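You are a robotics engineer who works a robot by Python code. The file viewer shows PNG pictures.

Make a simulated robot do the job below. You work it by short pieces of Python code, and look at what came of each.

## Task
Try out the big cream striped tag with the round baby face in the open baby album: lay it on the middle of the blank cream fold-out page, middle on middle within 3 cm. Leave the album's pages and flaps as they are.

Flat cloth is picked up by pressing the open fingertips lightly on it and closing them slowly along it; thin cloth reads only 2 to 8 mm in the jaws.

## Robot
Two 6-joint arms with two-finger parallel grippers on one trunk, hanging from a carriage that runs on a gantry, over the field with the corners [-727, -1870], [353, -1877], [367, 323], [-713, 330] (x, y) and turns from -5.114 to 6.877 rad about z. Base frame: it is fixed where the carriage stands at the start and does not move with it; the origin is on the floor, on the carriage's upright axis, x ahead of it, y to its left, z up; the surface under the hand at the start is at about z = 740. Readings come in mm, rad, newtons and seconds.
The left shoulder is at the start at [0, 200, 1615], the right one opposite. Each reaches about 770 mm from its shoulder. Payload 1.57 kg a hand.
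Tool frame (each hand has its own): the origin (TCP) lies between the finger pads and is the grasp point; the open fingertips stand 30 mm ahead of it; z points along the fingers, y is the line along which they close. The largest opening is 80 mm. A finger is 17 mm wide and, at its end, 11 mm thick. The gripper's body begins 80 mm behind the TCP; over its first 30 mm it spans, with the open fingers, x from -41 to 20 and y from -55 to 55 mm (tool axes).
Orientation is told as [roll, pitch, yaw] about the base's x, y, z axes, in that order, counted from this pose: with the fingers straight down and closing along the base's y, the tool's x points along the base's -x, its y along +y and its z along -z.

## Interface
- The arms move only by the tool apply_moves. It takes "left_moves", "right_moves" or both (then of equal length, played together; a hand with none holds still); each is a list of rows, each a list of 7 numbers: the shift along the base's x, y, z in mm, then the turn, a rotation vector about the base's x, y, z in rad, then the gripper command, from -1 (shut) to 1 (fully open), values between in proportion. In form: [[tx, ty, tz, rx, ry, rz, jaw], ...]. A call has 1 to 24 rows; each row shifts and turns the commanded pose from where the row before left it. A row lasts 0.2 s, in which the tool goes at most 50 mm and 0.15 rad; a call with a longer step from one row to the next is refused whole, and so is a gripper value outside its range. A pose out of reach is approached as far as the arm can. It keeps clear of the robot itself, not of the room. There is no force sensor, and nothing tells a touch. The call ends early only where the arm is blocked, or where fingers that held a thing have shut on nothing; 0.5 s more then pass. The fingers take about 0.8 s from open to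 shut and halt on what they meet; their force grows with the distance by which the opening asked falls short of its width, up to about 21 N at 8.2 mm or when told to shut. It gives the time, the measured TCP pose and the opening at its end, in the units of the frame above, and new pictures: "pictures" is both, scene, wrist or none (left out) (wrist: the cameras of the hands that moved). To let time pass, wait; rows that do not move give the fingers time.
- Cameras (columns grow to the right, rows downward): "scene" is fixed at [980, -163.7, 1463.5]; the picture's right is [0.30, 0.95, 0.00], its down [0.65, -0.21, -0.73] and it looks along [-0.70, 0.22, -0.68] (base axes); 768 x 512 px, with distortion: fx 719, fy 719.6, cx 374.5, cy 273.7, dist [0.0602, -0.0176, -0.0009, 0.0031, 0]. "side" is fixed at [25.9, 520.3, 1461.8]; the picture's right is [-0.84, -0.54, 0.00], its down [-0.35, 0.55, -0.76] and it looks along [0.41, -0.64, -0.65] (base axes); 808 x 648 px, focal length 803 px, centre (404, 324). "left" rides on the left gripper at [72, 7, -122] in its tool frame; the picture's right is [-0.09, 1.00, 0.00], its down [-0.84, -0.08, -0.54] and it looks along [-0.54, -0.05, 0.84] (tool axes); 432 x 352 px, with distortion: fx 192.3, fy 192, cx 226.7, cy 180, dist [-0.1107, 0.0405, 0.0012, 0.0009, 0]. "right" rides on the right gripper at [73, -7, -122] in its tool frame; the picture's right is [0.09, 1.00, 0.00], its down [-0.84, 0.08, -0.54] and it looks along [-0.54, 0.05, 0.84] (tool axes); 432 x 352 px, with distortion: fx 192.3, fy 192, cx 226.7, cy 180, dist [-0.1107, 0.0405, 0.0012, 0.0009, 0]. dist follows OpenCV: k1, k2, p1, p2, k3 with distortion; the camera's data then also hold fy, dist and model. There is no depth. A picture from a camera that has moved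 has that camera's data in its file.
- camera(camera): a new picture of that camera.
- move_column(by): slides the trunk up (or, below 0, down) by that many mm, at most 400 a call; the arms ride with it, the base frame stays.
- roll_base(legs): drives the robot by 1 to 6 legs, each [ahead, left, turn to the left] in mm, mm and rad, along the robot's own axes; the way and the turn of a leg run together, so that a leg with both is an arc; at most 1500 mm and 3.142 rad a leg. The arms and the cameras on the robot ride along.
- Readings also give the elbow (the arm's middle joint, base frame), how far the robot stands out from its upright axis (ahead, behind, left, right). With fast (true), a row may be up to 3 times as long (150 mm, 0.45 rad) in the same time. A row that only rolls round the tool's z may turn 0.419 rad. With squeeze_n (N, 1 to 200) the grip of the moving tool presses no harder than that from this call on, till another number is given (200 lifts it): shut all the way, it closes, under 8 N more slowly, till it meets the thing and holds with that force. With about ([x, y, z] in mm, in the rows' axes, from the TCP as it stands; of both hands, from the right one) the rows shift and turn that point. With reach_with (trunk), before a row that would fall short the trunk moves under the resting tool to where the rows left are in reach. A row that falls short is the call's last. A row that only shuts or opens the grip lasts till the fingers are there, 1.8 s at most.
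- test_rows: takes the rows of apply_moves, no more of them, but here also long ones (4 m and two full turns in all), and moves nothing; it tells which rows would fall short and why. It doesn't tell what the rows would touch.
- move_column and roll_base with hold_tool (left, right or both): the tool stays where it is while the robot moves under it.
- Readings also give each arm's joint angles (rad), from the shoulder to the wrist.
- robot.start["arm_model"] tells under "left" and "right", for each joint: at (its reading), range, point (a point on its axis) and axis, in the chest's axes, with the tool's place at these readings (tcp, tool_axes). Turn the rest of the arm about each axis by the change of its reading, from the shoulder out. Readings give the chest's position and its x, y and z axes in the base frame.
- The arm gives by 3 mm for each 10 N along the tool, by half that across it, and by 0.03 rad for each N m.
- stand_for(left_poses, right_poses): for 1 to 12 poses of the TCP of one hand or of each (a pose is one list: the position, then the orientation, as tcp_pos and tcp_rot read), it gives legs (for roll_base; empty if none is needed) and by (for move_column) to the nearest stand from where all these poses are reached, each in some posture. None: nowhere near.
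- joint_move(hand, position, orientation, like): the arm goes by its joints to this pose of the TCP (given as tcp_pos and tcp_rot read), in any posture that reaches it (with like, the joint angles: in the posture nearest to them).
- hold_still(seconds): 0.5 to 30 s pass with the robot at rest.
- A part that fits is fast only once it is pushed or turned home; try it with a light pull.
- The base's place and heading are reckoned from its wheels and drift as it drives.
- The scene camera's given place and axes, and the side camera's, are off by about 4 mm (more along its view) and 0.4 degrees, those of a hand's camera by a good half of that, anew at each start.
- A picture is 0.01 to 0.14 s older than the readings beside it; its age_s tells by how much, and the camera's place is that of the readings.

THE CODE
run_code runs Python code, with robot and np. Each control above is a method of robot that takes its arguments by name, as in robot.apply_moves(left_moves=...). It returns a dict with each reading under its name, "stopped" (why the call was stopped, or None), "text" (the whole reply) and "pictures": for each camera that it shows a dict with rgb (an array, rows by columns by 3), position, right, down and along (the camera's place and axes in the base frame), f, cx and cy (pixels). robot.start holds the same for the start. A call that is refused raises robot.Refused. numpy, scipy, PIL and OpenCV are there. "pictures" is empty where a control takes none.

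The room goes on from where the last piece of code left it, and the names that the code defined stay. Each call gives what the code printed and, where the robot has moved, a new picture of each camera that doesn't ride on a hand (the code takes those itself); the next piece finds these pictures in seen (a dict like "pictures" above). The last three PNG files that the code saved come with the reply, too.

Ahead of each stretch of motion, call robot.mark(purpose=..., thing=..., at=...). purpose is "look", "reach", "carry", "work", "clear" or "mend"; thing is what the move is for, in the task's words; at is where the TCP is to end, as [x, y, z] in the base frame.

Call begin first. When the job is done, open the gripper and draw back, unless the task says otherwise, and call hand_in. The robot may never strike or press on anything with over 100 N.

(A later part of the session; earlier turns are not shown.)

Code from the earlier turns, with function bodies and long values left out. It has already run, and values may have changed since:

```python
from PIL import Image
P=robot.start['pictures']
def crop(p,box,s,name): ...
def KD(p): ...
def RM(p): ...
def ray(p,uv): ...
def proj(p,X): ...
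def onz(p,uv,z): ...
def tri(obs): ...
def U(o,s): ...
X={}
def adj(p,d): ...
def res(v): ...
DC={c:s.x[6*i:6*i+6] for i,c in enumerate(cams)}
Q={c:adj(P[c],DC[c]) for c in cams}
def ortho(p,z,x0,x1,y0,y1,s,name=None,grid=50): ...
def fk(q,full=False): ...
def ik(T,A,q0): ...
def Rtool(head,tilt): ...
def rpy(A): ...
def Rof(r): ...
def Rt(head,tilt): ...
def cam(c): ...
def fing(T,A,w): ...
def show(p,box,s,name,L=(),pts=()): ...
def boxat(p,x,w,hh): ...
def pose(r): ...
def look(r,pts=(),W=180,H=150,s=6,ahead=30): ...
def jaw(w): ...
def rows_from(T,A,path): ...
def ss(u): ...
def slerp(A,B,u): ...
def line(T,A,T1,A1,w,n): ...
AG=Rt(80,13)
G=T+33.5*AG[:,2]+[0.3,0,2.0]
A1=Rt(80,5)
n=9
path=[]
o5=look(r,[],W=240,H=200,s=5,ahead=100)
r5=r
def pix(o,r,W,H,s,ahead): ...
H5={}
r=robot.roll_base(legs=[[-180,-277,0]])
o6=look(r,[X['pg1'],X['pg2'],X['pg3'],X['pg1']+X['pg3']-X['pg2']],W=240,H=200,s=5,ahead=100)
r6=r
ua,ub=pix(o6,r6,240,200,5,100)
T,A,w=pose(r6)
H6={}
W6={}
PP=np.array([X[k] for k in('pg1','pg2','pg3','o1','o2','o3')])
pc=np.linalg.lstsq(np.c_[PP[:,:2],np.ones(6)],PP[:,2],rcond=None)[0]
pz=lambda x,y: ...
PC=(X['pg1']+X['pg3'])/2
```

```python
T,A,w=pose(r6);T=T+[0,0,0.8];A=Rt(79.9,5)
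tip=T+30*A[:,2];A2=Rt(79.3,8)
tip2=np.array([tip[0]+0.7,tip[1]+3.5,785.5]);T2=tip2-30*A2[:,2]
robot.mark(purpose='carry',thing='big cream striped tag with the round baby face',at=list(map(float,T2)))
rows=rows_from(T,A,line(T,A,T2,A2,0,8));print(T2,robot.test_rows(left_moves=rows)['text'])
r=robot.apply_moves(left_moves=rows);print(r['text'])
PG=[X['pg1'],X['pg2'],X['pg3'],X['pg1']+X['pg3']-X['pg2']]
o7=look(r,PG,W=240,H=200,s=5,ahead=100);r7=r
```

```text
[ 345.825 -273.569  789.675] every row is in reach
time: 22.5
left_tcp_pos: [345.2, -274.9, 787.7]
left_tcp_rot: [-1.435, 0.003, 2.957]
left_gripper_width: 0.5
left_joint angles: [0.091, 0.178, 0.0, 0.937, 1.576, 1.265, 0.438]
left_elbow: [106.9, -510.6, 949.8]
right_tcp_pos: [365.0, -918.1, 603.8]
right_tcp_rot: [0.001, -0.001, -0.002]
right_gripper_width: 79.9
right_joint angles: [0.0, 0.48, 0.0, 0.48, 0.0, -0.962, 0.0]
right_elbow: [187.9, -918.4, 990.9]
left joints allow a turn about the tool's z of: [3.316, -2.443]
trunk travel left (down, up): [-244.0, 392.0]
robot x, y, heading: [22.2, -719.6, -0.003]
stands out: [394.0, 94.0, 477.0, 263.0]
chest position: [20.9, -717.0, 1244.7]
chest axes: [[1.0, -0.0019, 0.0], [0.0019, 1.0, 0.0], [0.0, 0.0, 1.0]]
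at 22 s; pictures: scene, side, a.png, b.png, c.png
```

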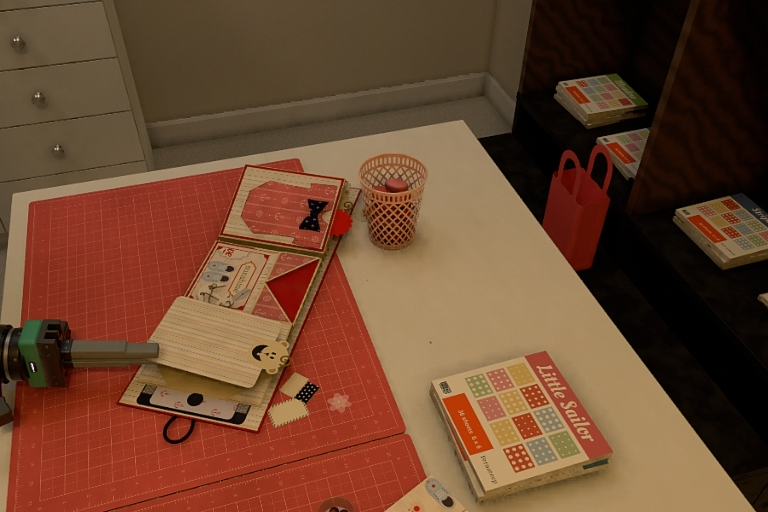

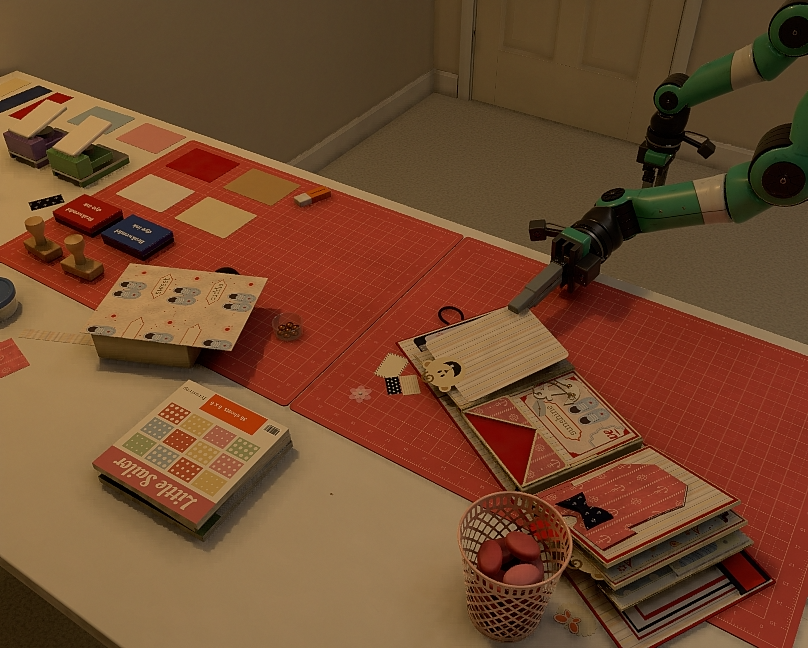

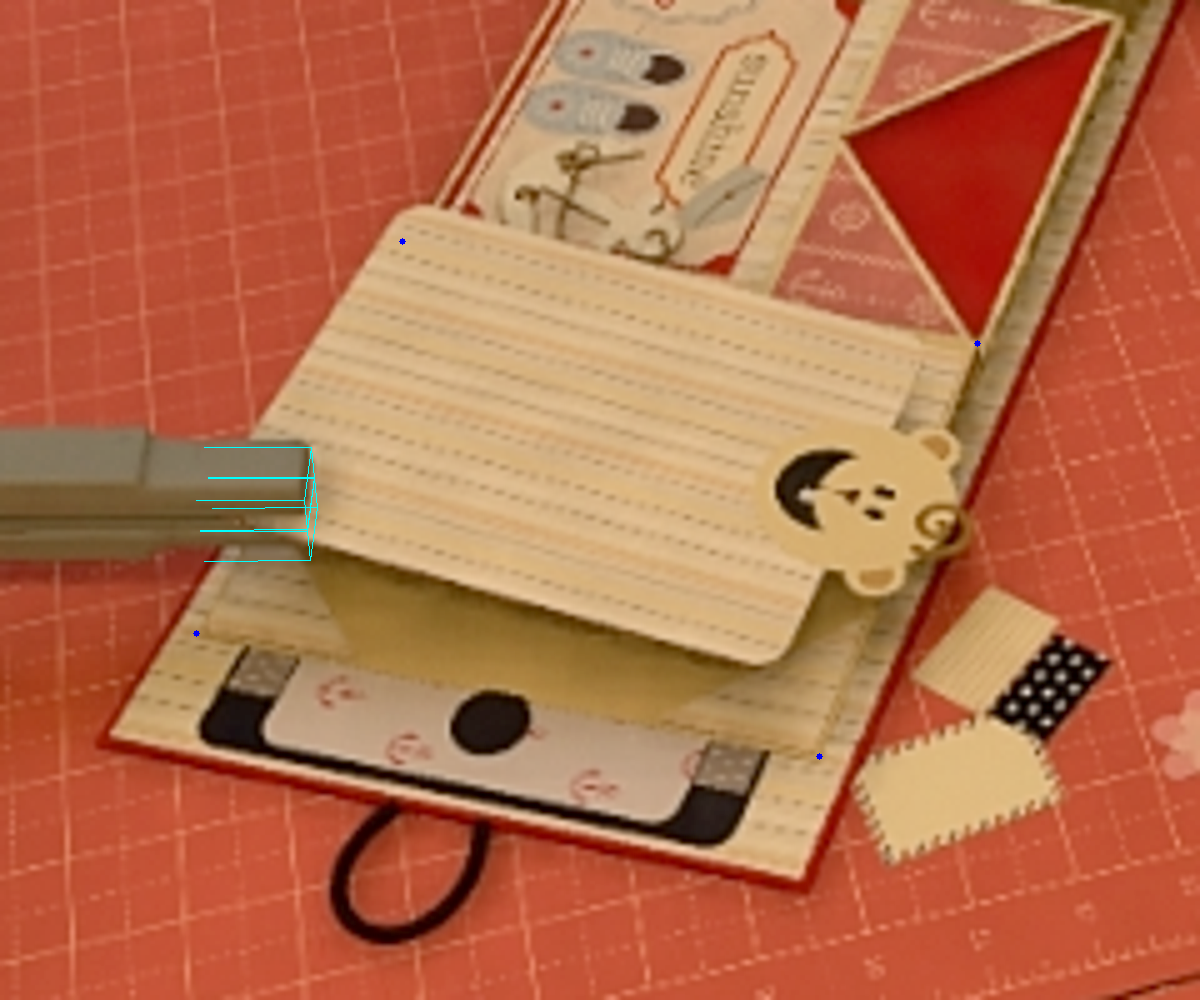

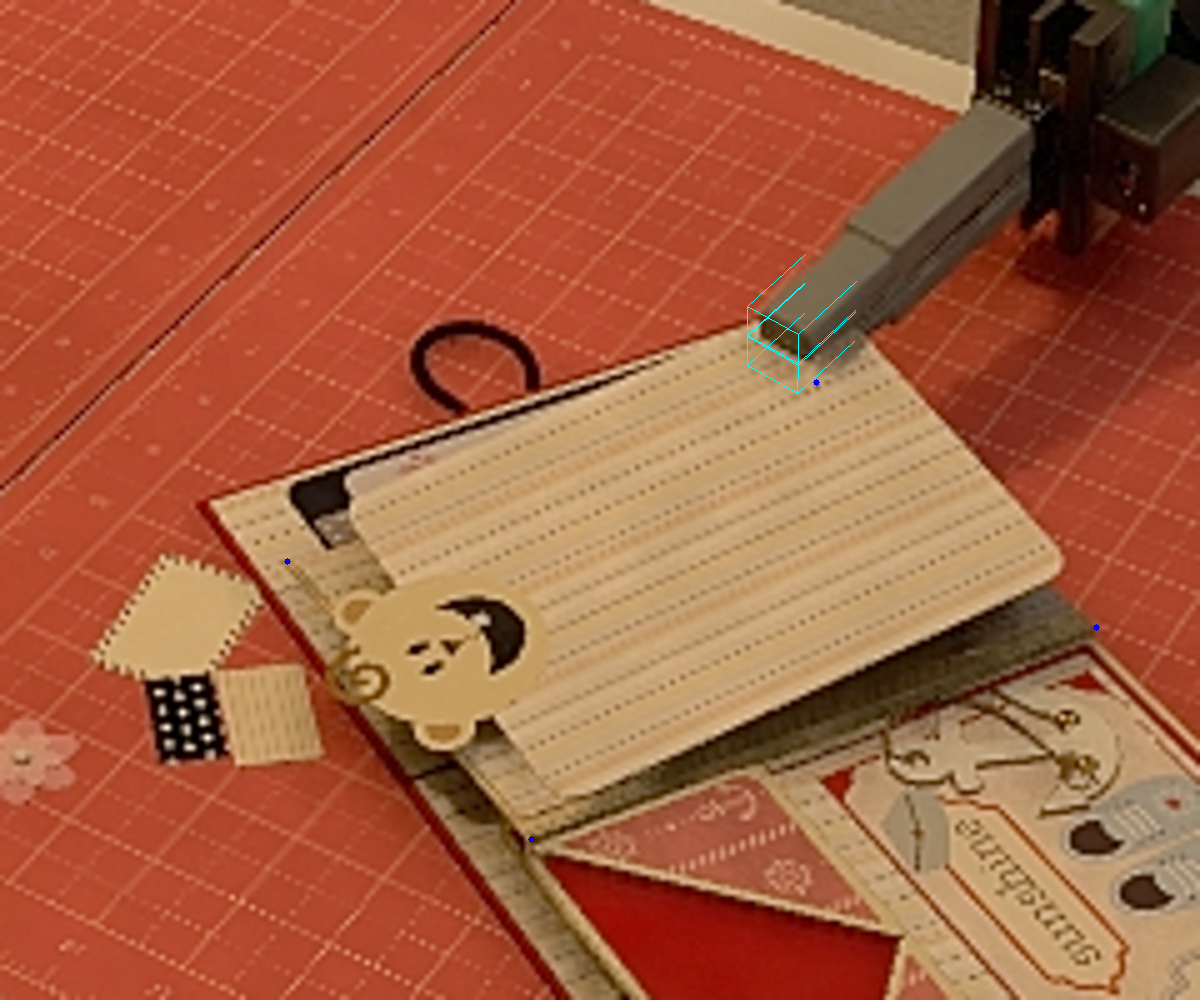

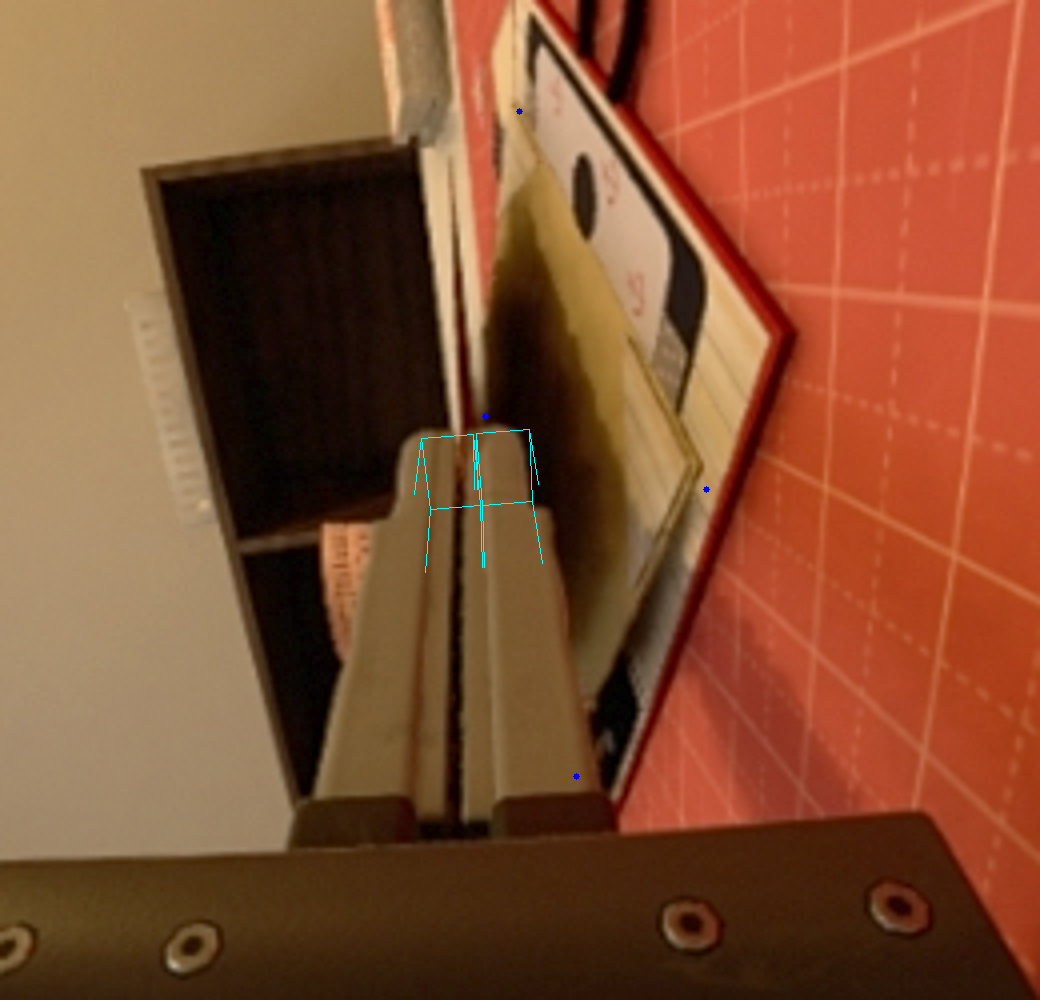

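```python
cp=np.array([0,13,8.]);c0=T2+A2@cp;hd=np.array([np.cos(np.radians(79.3)),np.sin(np.radians(79.3)),0])
path=[(T2,A2,26)];N=15
for i in range(1,N+1):
    u=ss(min(1,i/10));v=ss(max(0,(i-7)/(N-7)))
    a=Rt(79.3,8+34*u);c=c0+[0,0,2.5*u]-32*v*hd
    path.append((c-a@cp,a,26))
print([round((t+a@[0,24,30])[2],1) for t,a,_ in path])
T3,A3,_=path[-1]
rows=rows_from(T2,A2,path);t=robot.test_rows(left_moves=rows)['text'];print(t)
if 'every row' in t:
    robot.mark(purpose='clear',thing='big cream striped tag with the round baby face',at=list(map(float,T3)))
    r=robot.apply_moves(left_moves=rows);print(r['text'])
    o8=look(r,PG,W=240,H=200,s=5,ahead=100);r8=r
```

```text
[np.float64(761.7), np.float64(761.5), np.float64(760.8), np.float64(759.8), np.float64(758.7), np.float64(757.7), np.float64(756.8), np.float64(756.1), np.float64(755.6), np.float64(755.4), np.float64(755.3), np.float64(755.3), np.float64(755.3), np.float64(755.3), np.float64(755.3), np.float64(755.3)]
every row is in reach
time: 26.4
left_tcp_pos: [343.2, -296.2, 792.7]
left_tcp_rot: [-0.844, 0.0, 2.953]
left_gripper_width: 26.3
left_joint angles: [0.195, 0.075, 0.0, 1.621, 2.356, 1.377, -0.354]
left_elbow: [75.1, -508.4, 944.0]
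right_tcp_pos: [365.0, -918.1, 603.8]
right_tcp_rot: [0.001, -0.001, -0.002]
right_gripper_width: 79.9
right_joint angles: [0.0, 0.48, 0.0, 0.48, 0.0, -0.962, 0.0]
right_elbow: [187.9, -918.4, 990.9]
left joints allow a turn about the tool's z of: [2.618, -3.316]
trunk travel left (down, up): [-244.0, 392.0]
robot x, y, heading: [22.2, -719.6, -0.003]
stands out: [396.0, 94.0, 461.0, 263.0]
chest position: [20.9, -717.1, 1244.7]
chest axes: [[1.0, -0.0019, 0.0], [0.0019, 1.0, 0.0], [0.0, 0.0, 1.0]]
at 26 s; pictures: scene, side, a.png, b.png, c.png
```

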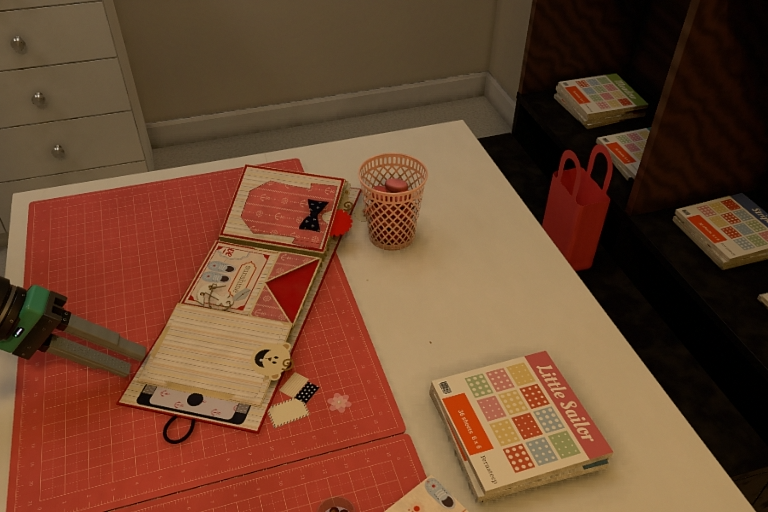

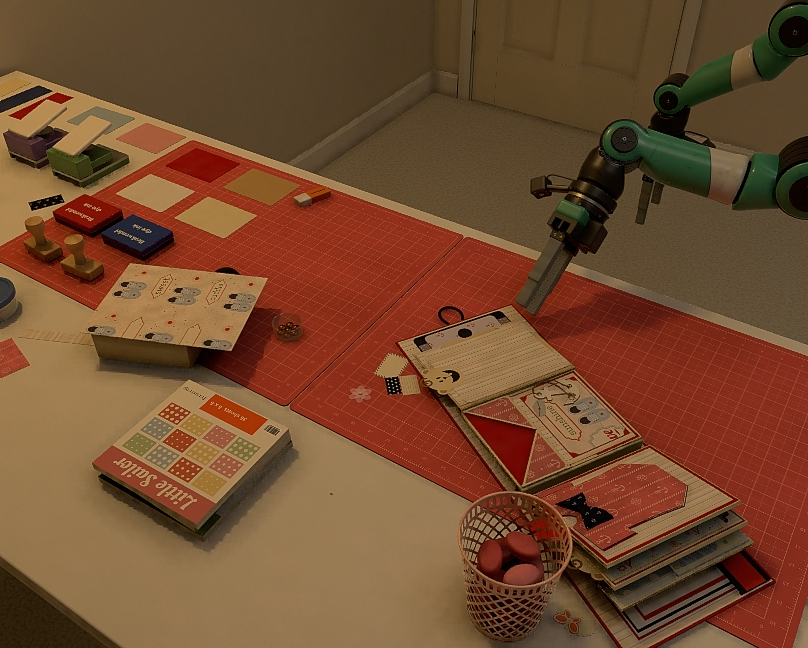

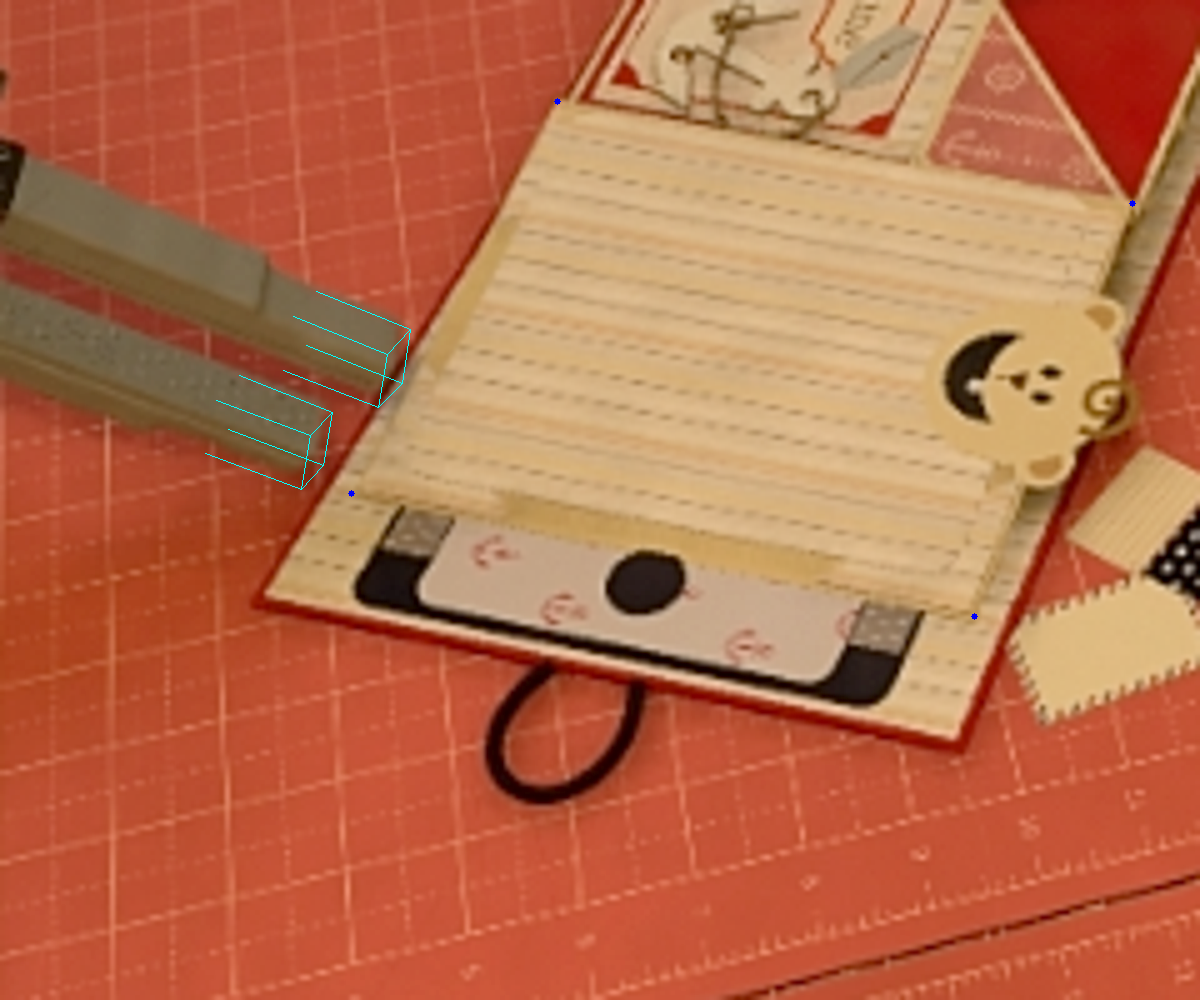

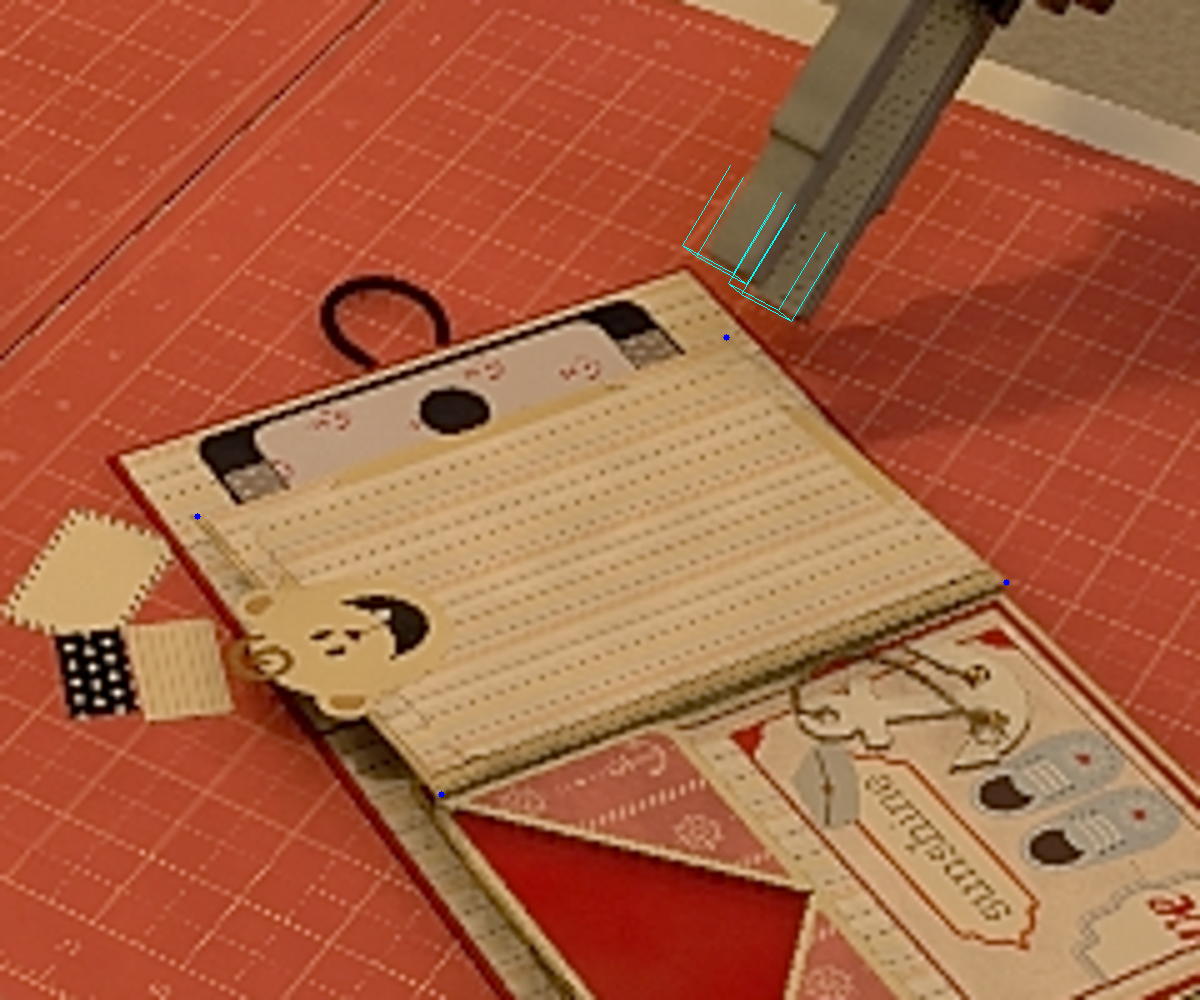

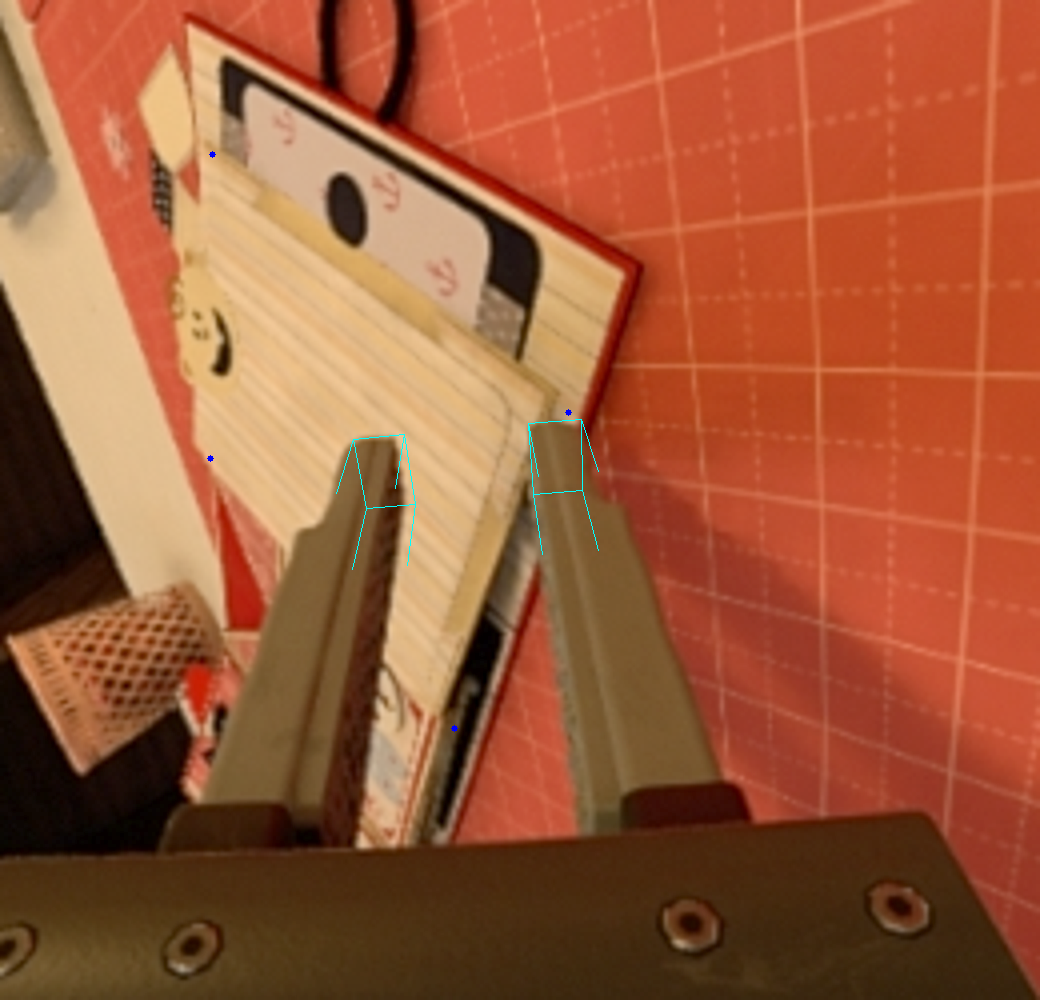

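```python
T4=T3-55*hd+[0,0,135];A4=Rt(79.3,22)
path=[(t,a,80 if t[2]-T3[2]>40 else 26) for t,a,_ in line(T3,A3,T4,A4,26,8)]
rows=rows_from(T3,A3,path);t=robot.test_rows(left_moves=rows)['text'];print(t)
if 'every row' in t:
    robot.mark(purpose='clear',thing='big cream striped tag with the round baby face',at=list(map(float,T4)))
    r=robot.apply_moves(left_moves=rows);print(r['text'])
ua,ub=pix(o8,r8,240,200,5,100)
nose,e=tri([(o8['scene'],ua(1019,381)),(o8['side'],ub(352,635))])
mid=nose+((X['tagA']+X['tagC'])/2-X['nose']);print('nose',nose,'tag middle',mid[:2],'page middle',PC[:2],'off',np.linalg.norm((mid-PC)[:2]))
e1=adj(cam('scene'),DC['scene']);e2=adj(cam('side'),DC['side'])
Image.fromarray(np.hstack([ortho(p,754,210,490,-320,-40,2.5,grid=0) for p in(Q['scene'],e1)])).save('a.png')
d=np.abs(np.asarray(e2['rgb']).astype(int)-np.asarray(P['side']['rgb']).astype(int));Image.fromarray(np.clip(d*3,0,255).astype(np.uint8)).save('b.png')
```

```text
every row is in reach
time: 28.5
left_tcp_pos: [332.0, -348.9, 925.8]
left_tcp_rot: [-1.188, 0.004, 2.955]
left_gripper_width: 79.5
left_joint angles: [-0.133, 0.044, 0.0, 1.955, 1.941, 1.681, -0.412]
left_elbow: [67.5, -525.4, 941.6]
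right_tcp_pos: [365.1, -918.1, 603.8]
right_tcp_rot: [0.001, -0.001, -0.002]
right_gripper_width: 79.9
right_joint angles: [0.0, 0.48, 0.0, 0.48, 0.0, -0.962, 0.0]
right_elbow: [187.9, -918.4, 990.9]
left joints allow a turn about the tool's z of: [2.443, -3.316]
trunk travel left (down, up): [-244.0, 392.0]
robot x, y, heading: [22.2, -719.6, -0.003]
stands out: [384.0, 94.0, 416.0, 263.0]
chest position: [20.9, -717.0, 1244.7]
chest axes: [[1.0, -0.0019, 0.0], [0.0019, 1.0, 0.0], [0.0, 0.0, 1.0]]
nose [ 374.256 -115.159  756.612] tag middle [ 337.524 -177.455] page middle [ 338.986 -178.003] off 1.5616123495094303
at 29 s; pictures: scene, side, a.png, b.png
```

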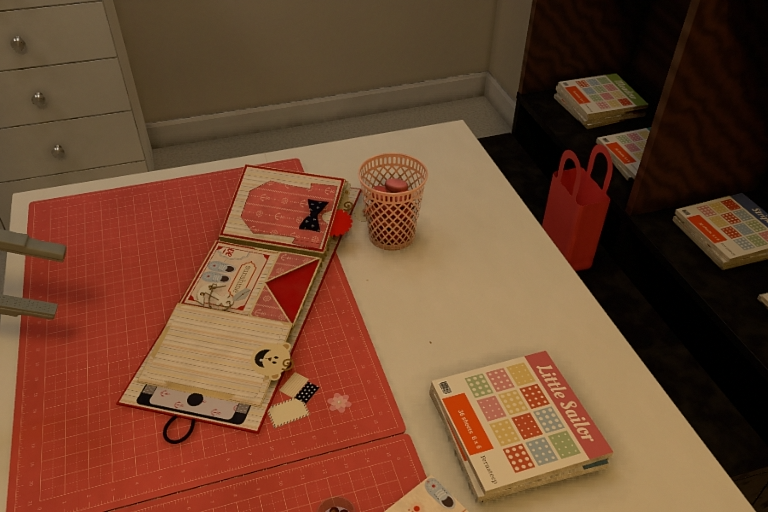

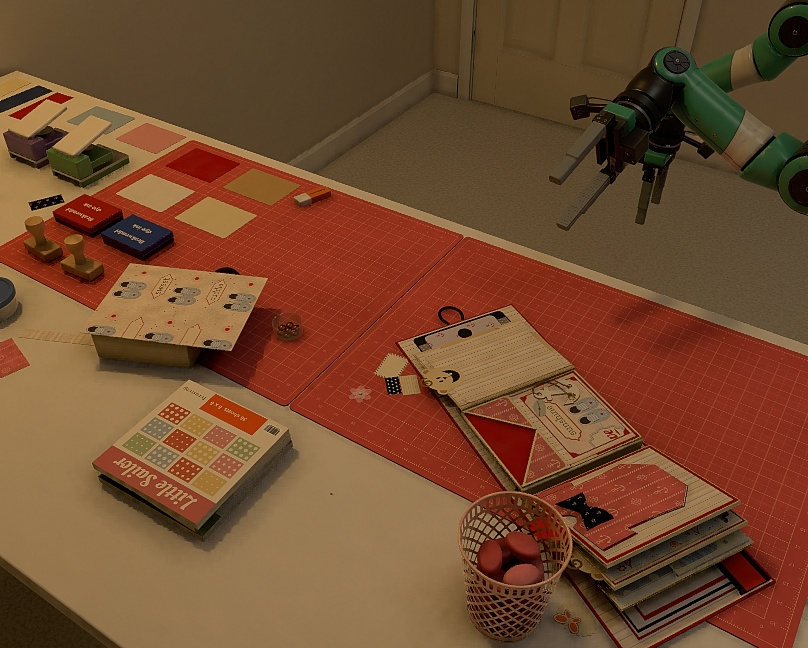

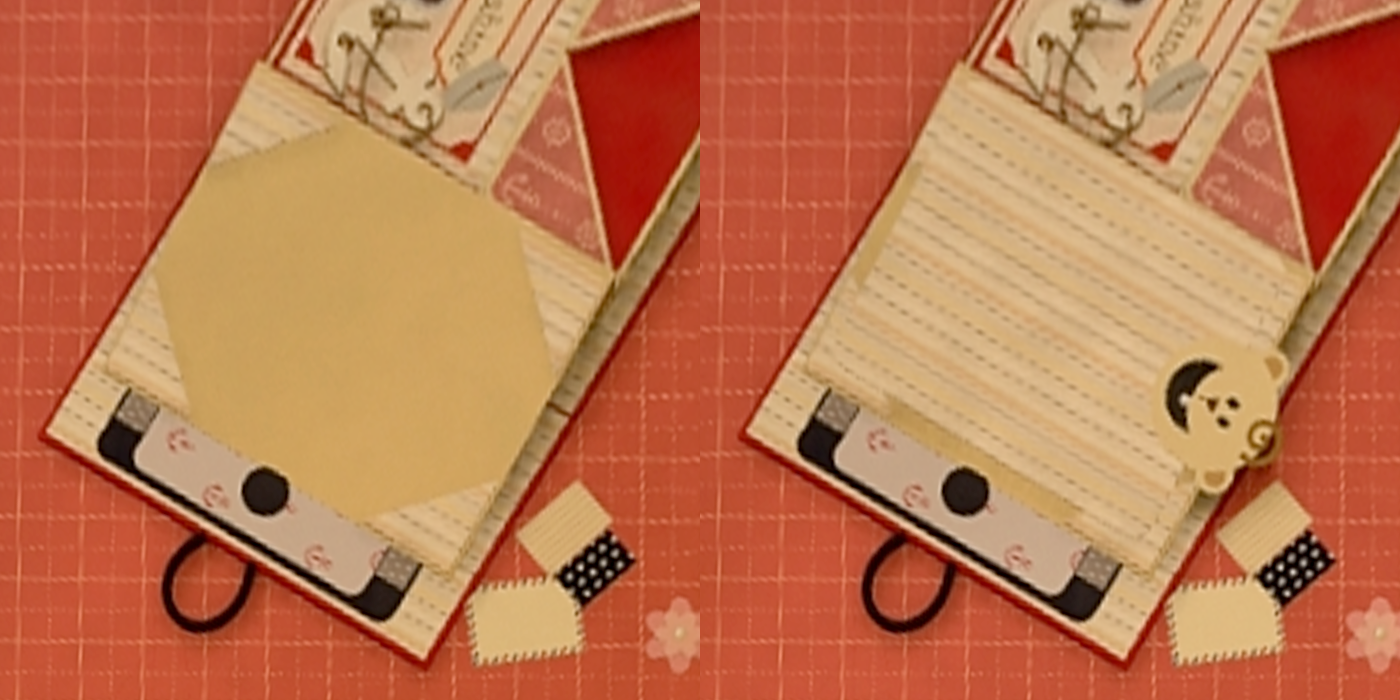

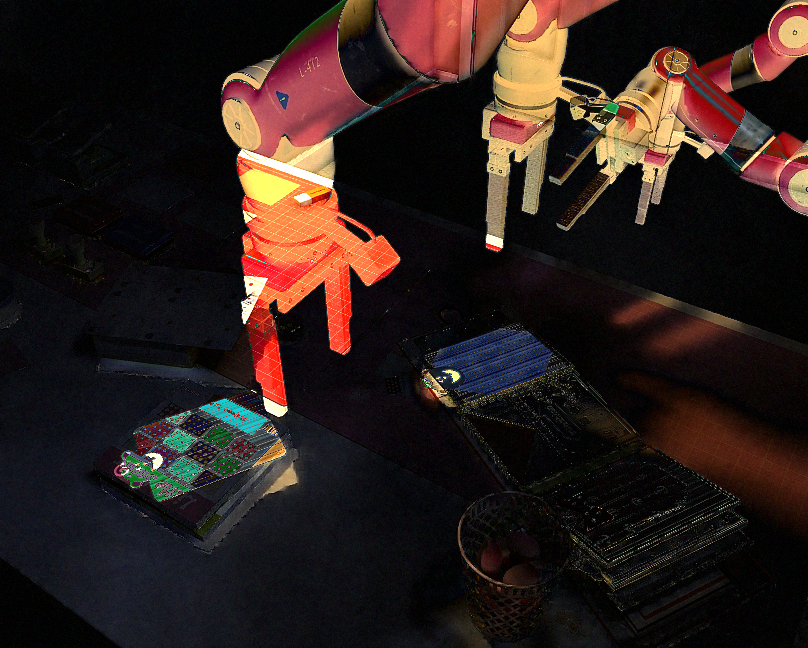

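Request:
hand_in()

```text
Handed in.
```

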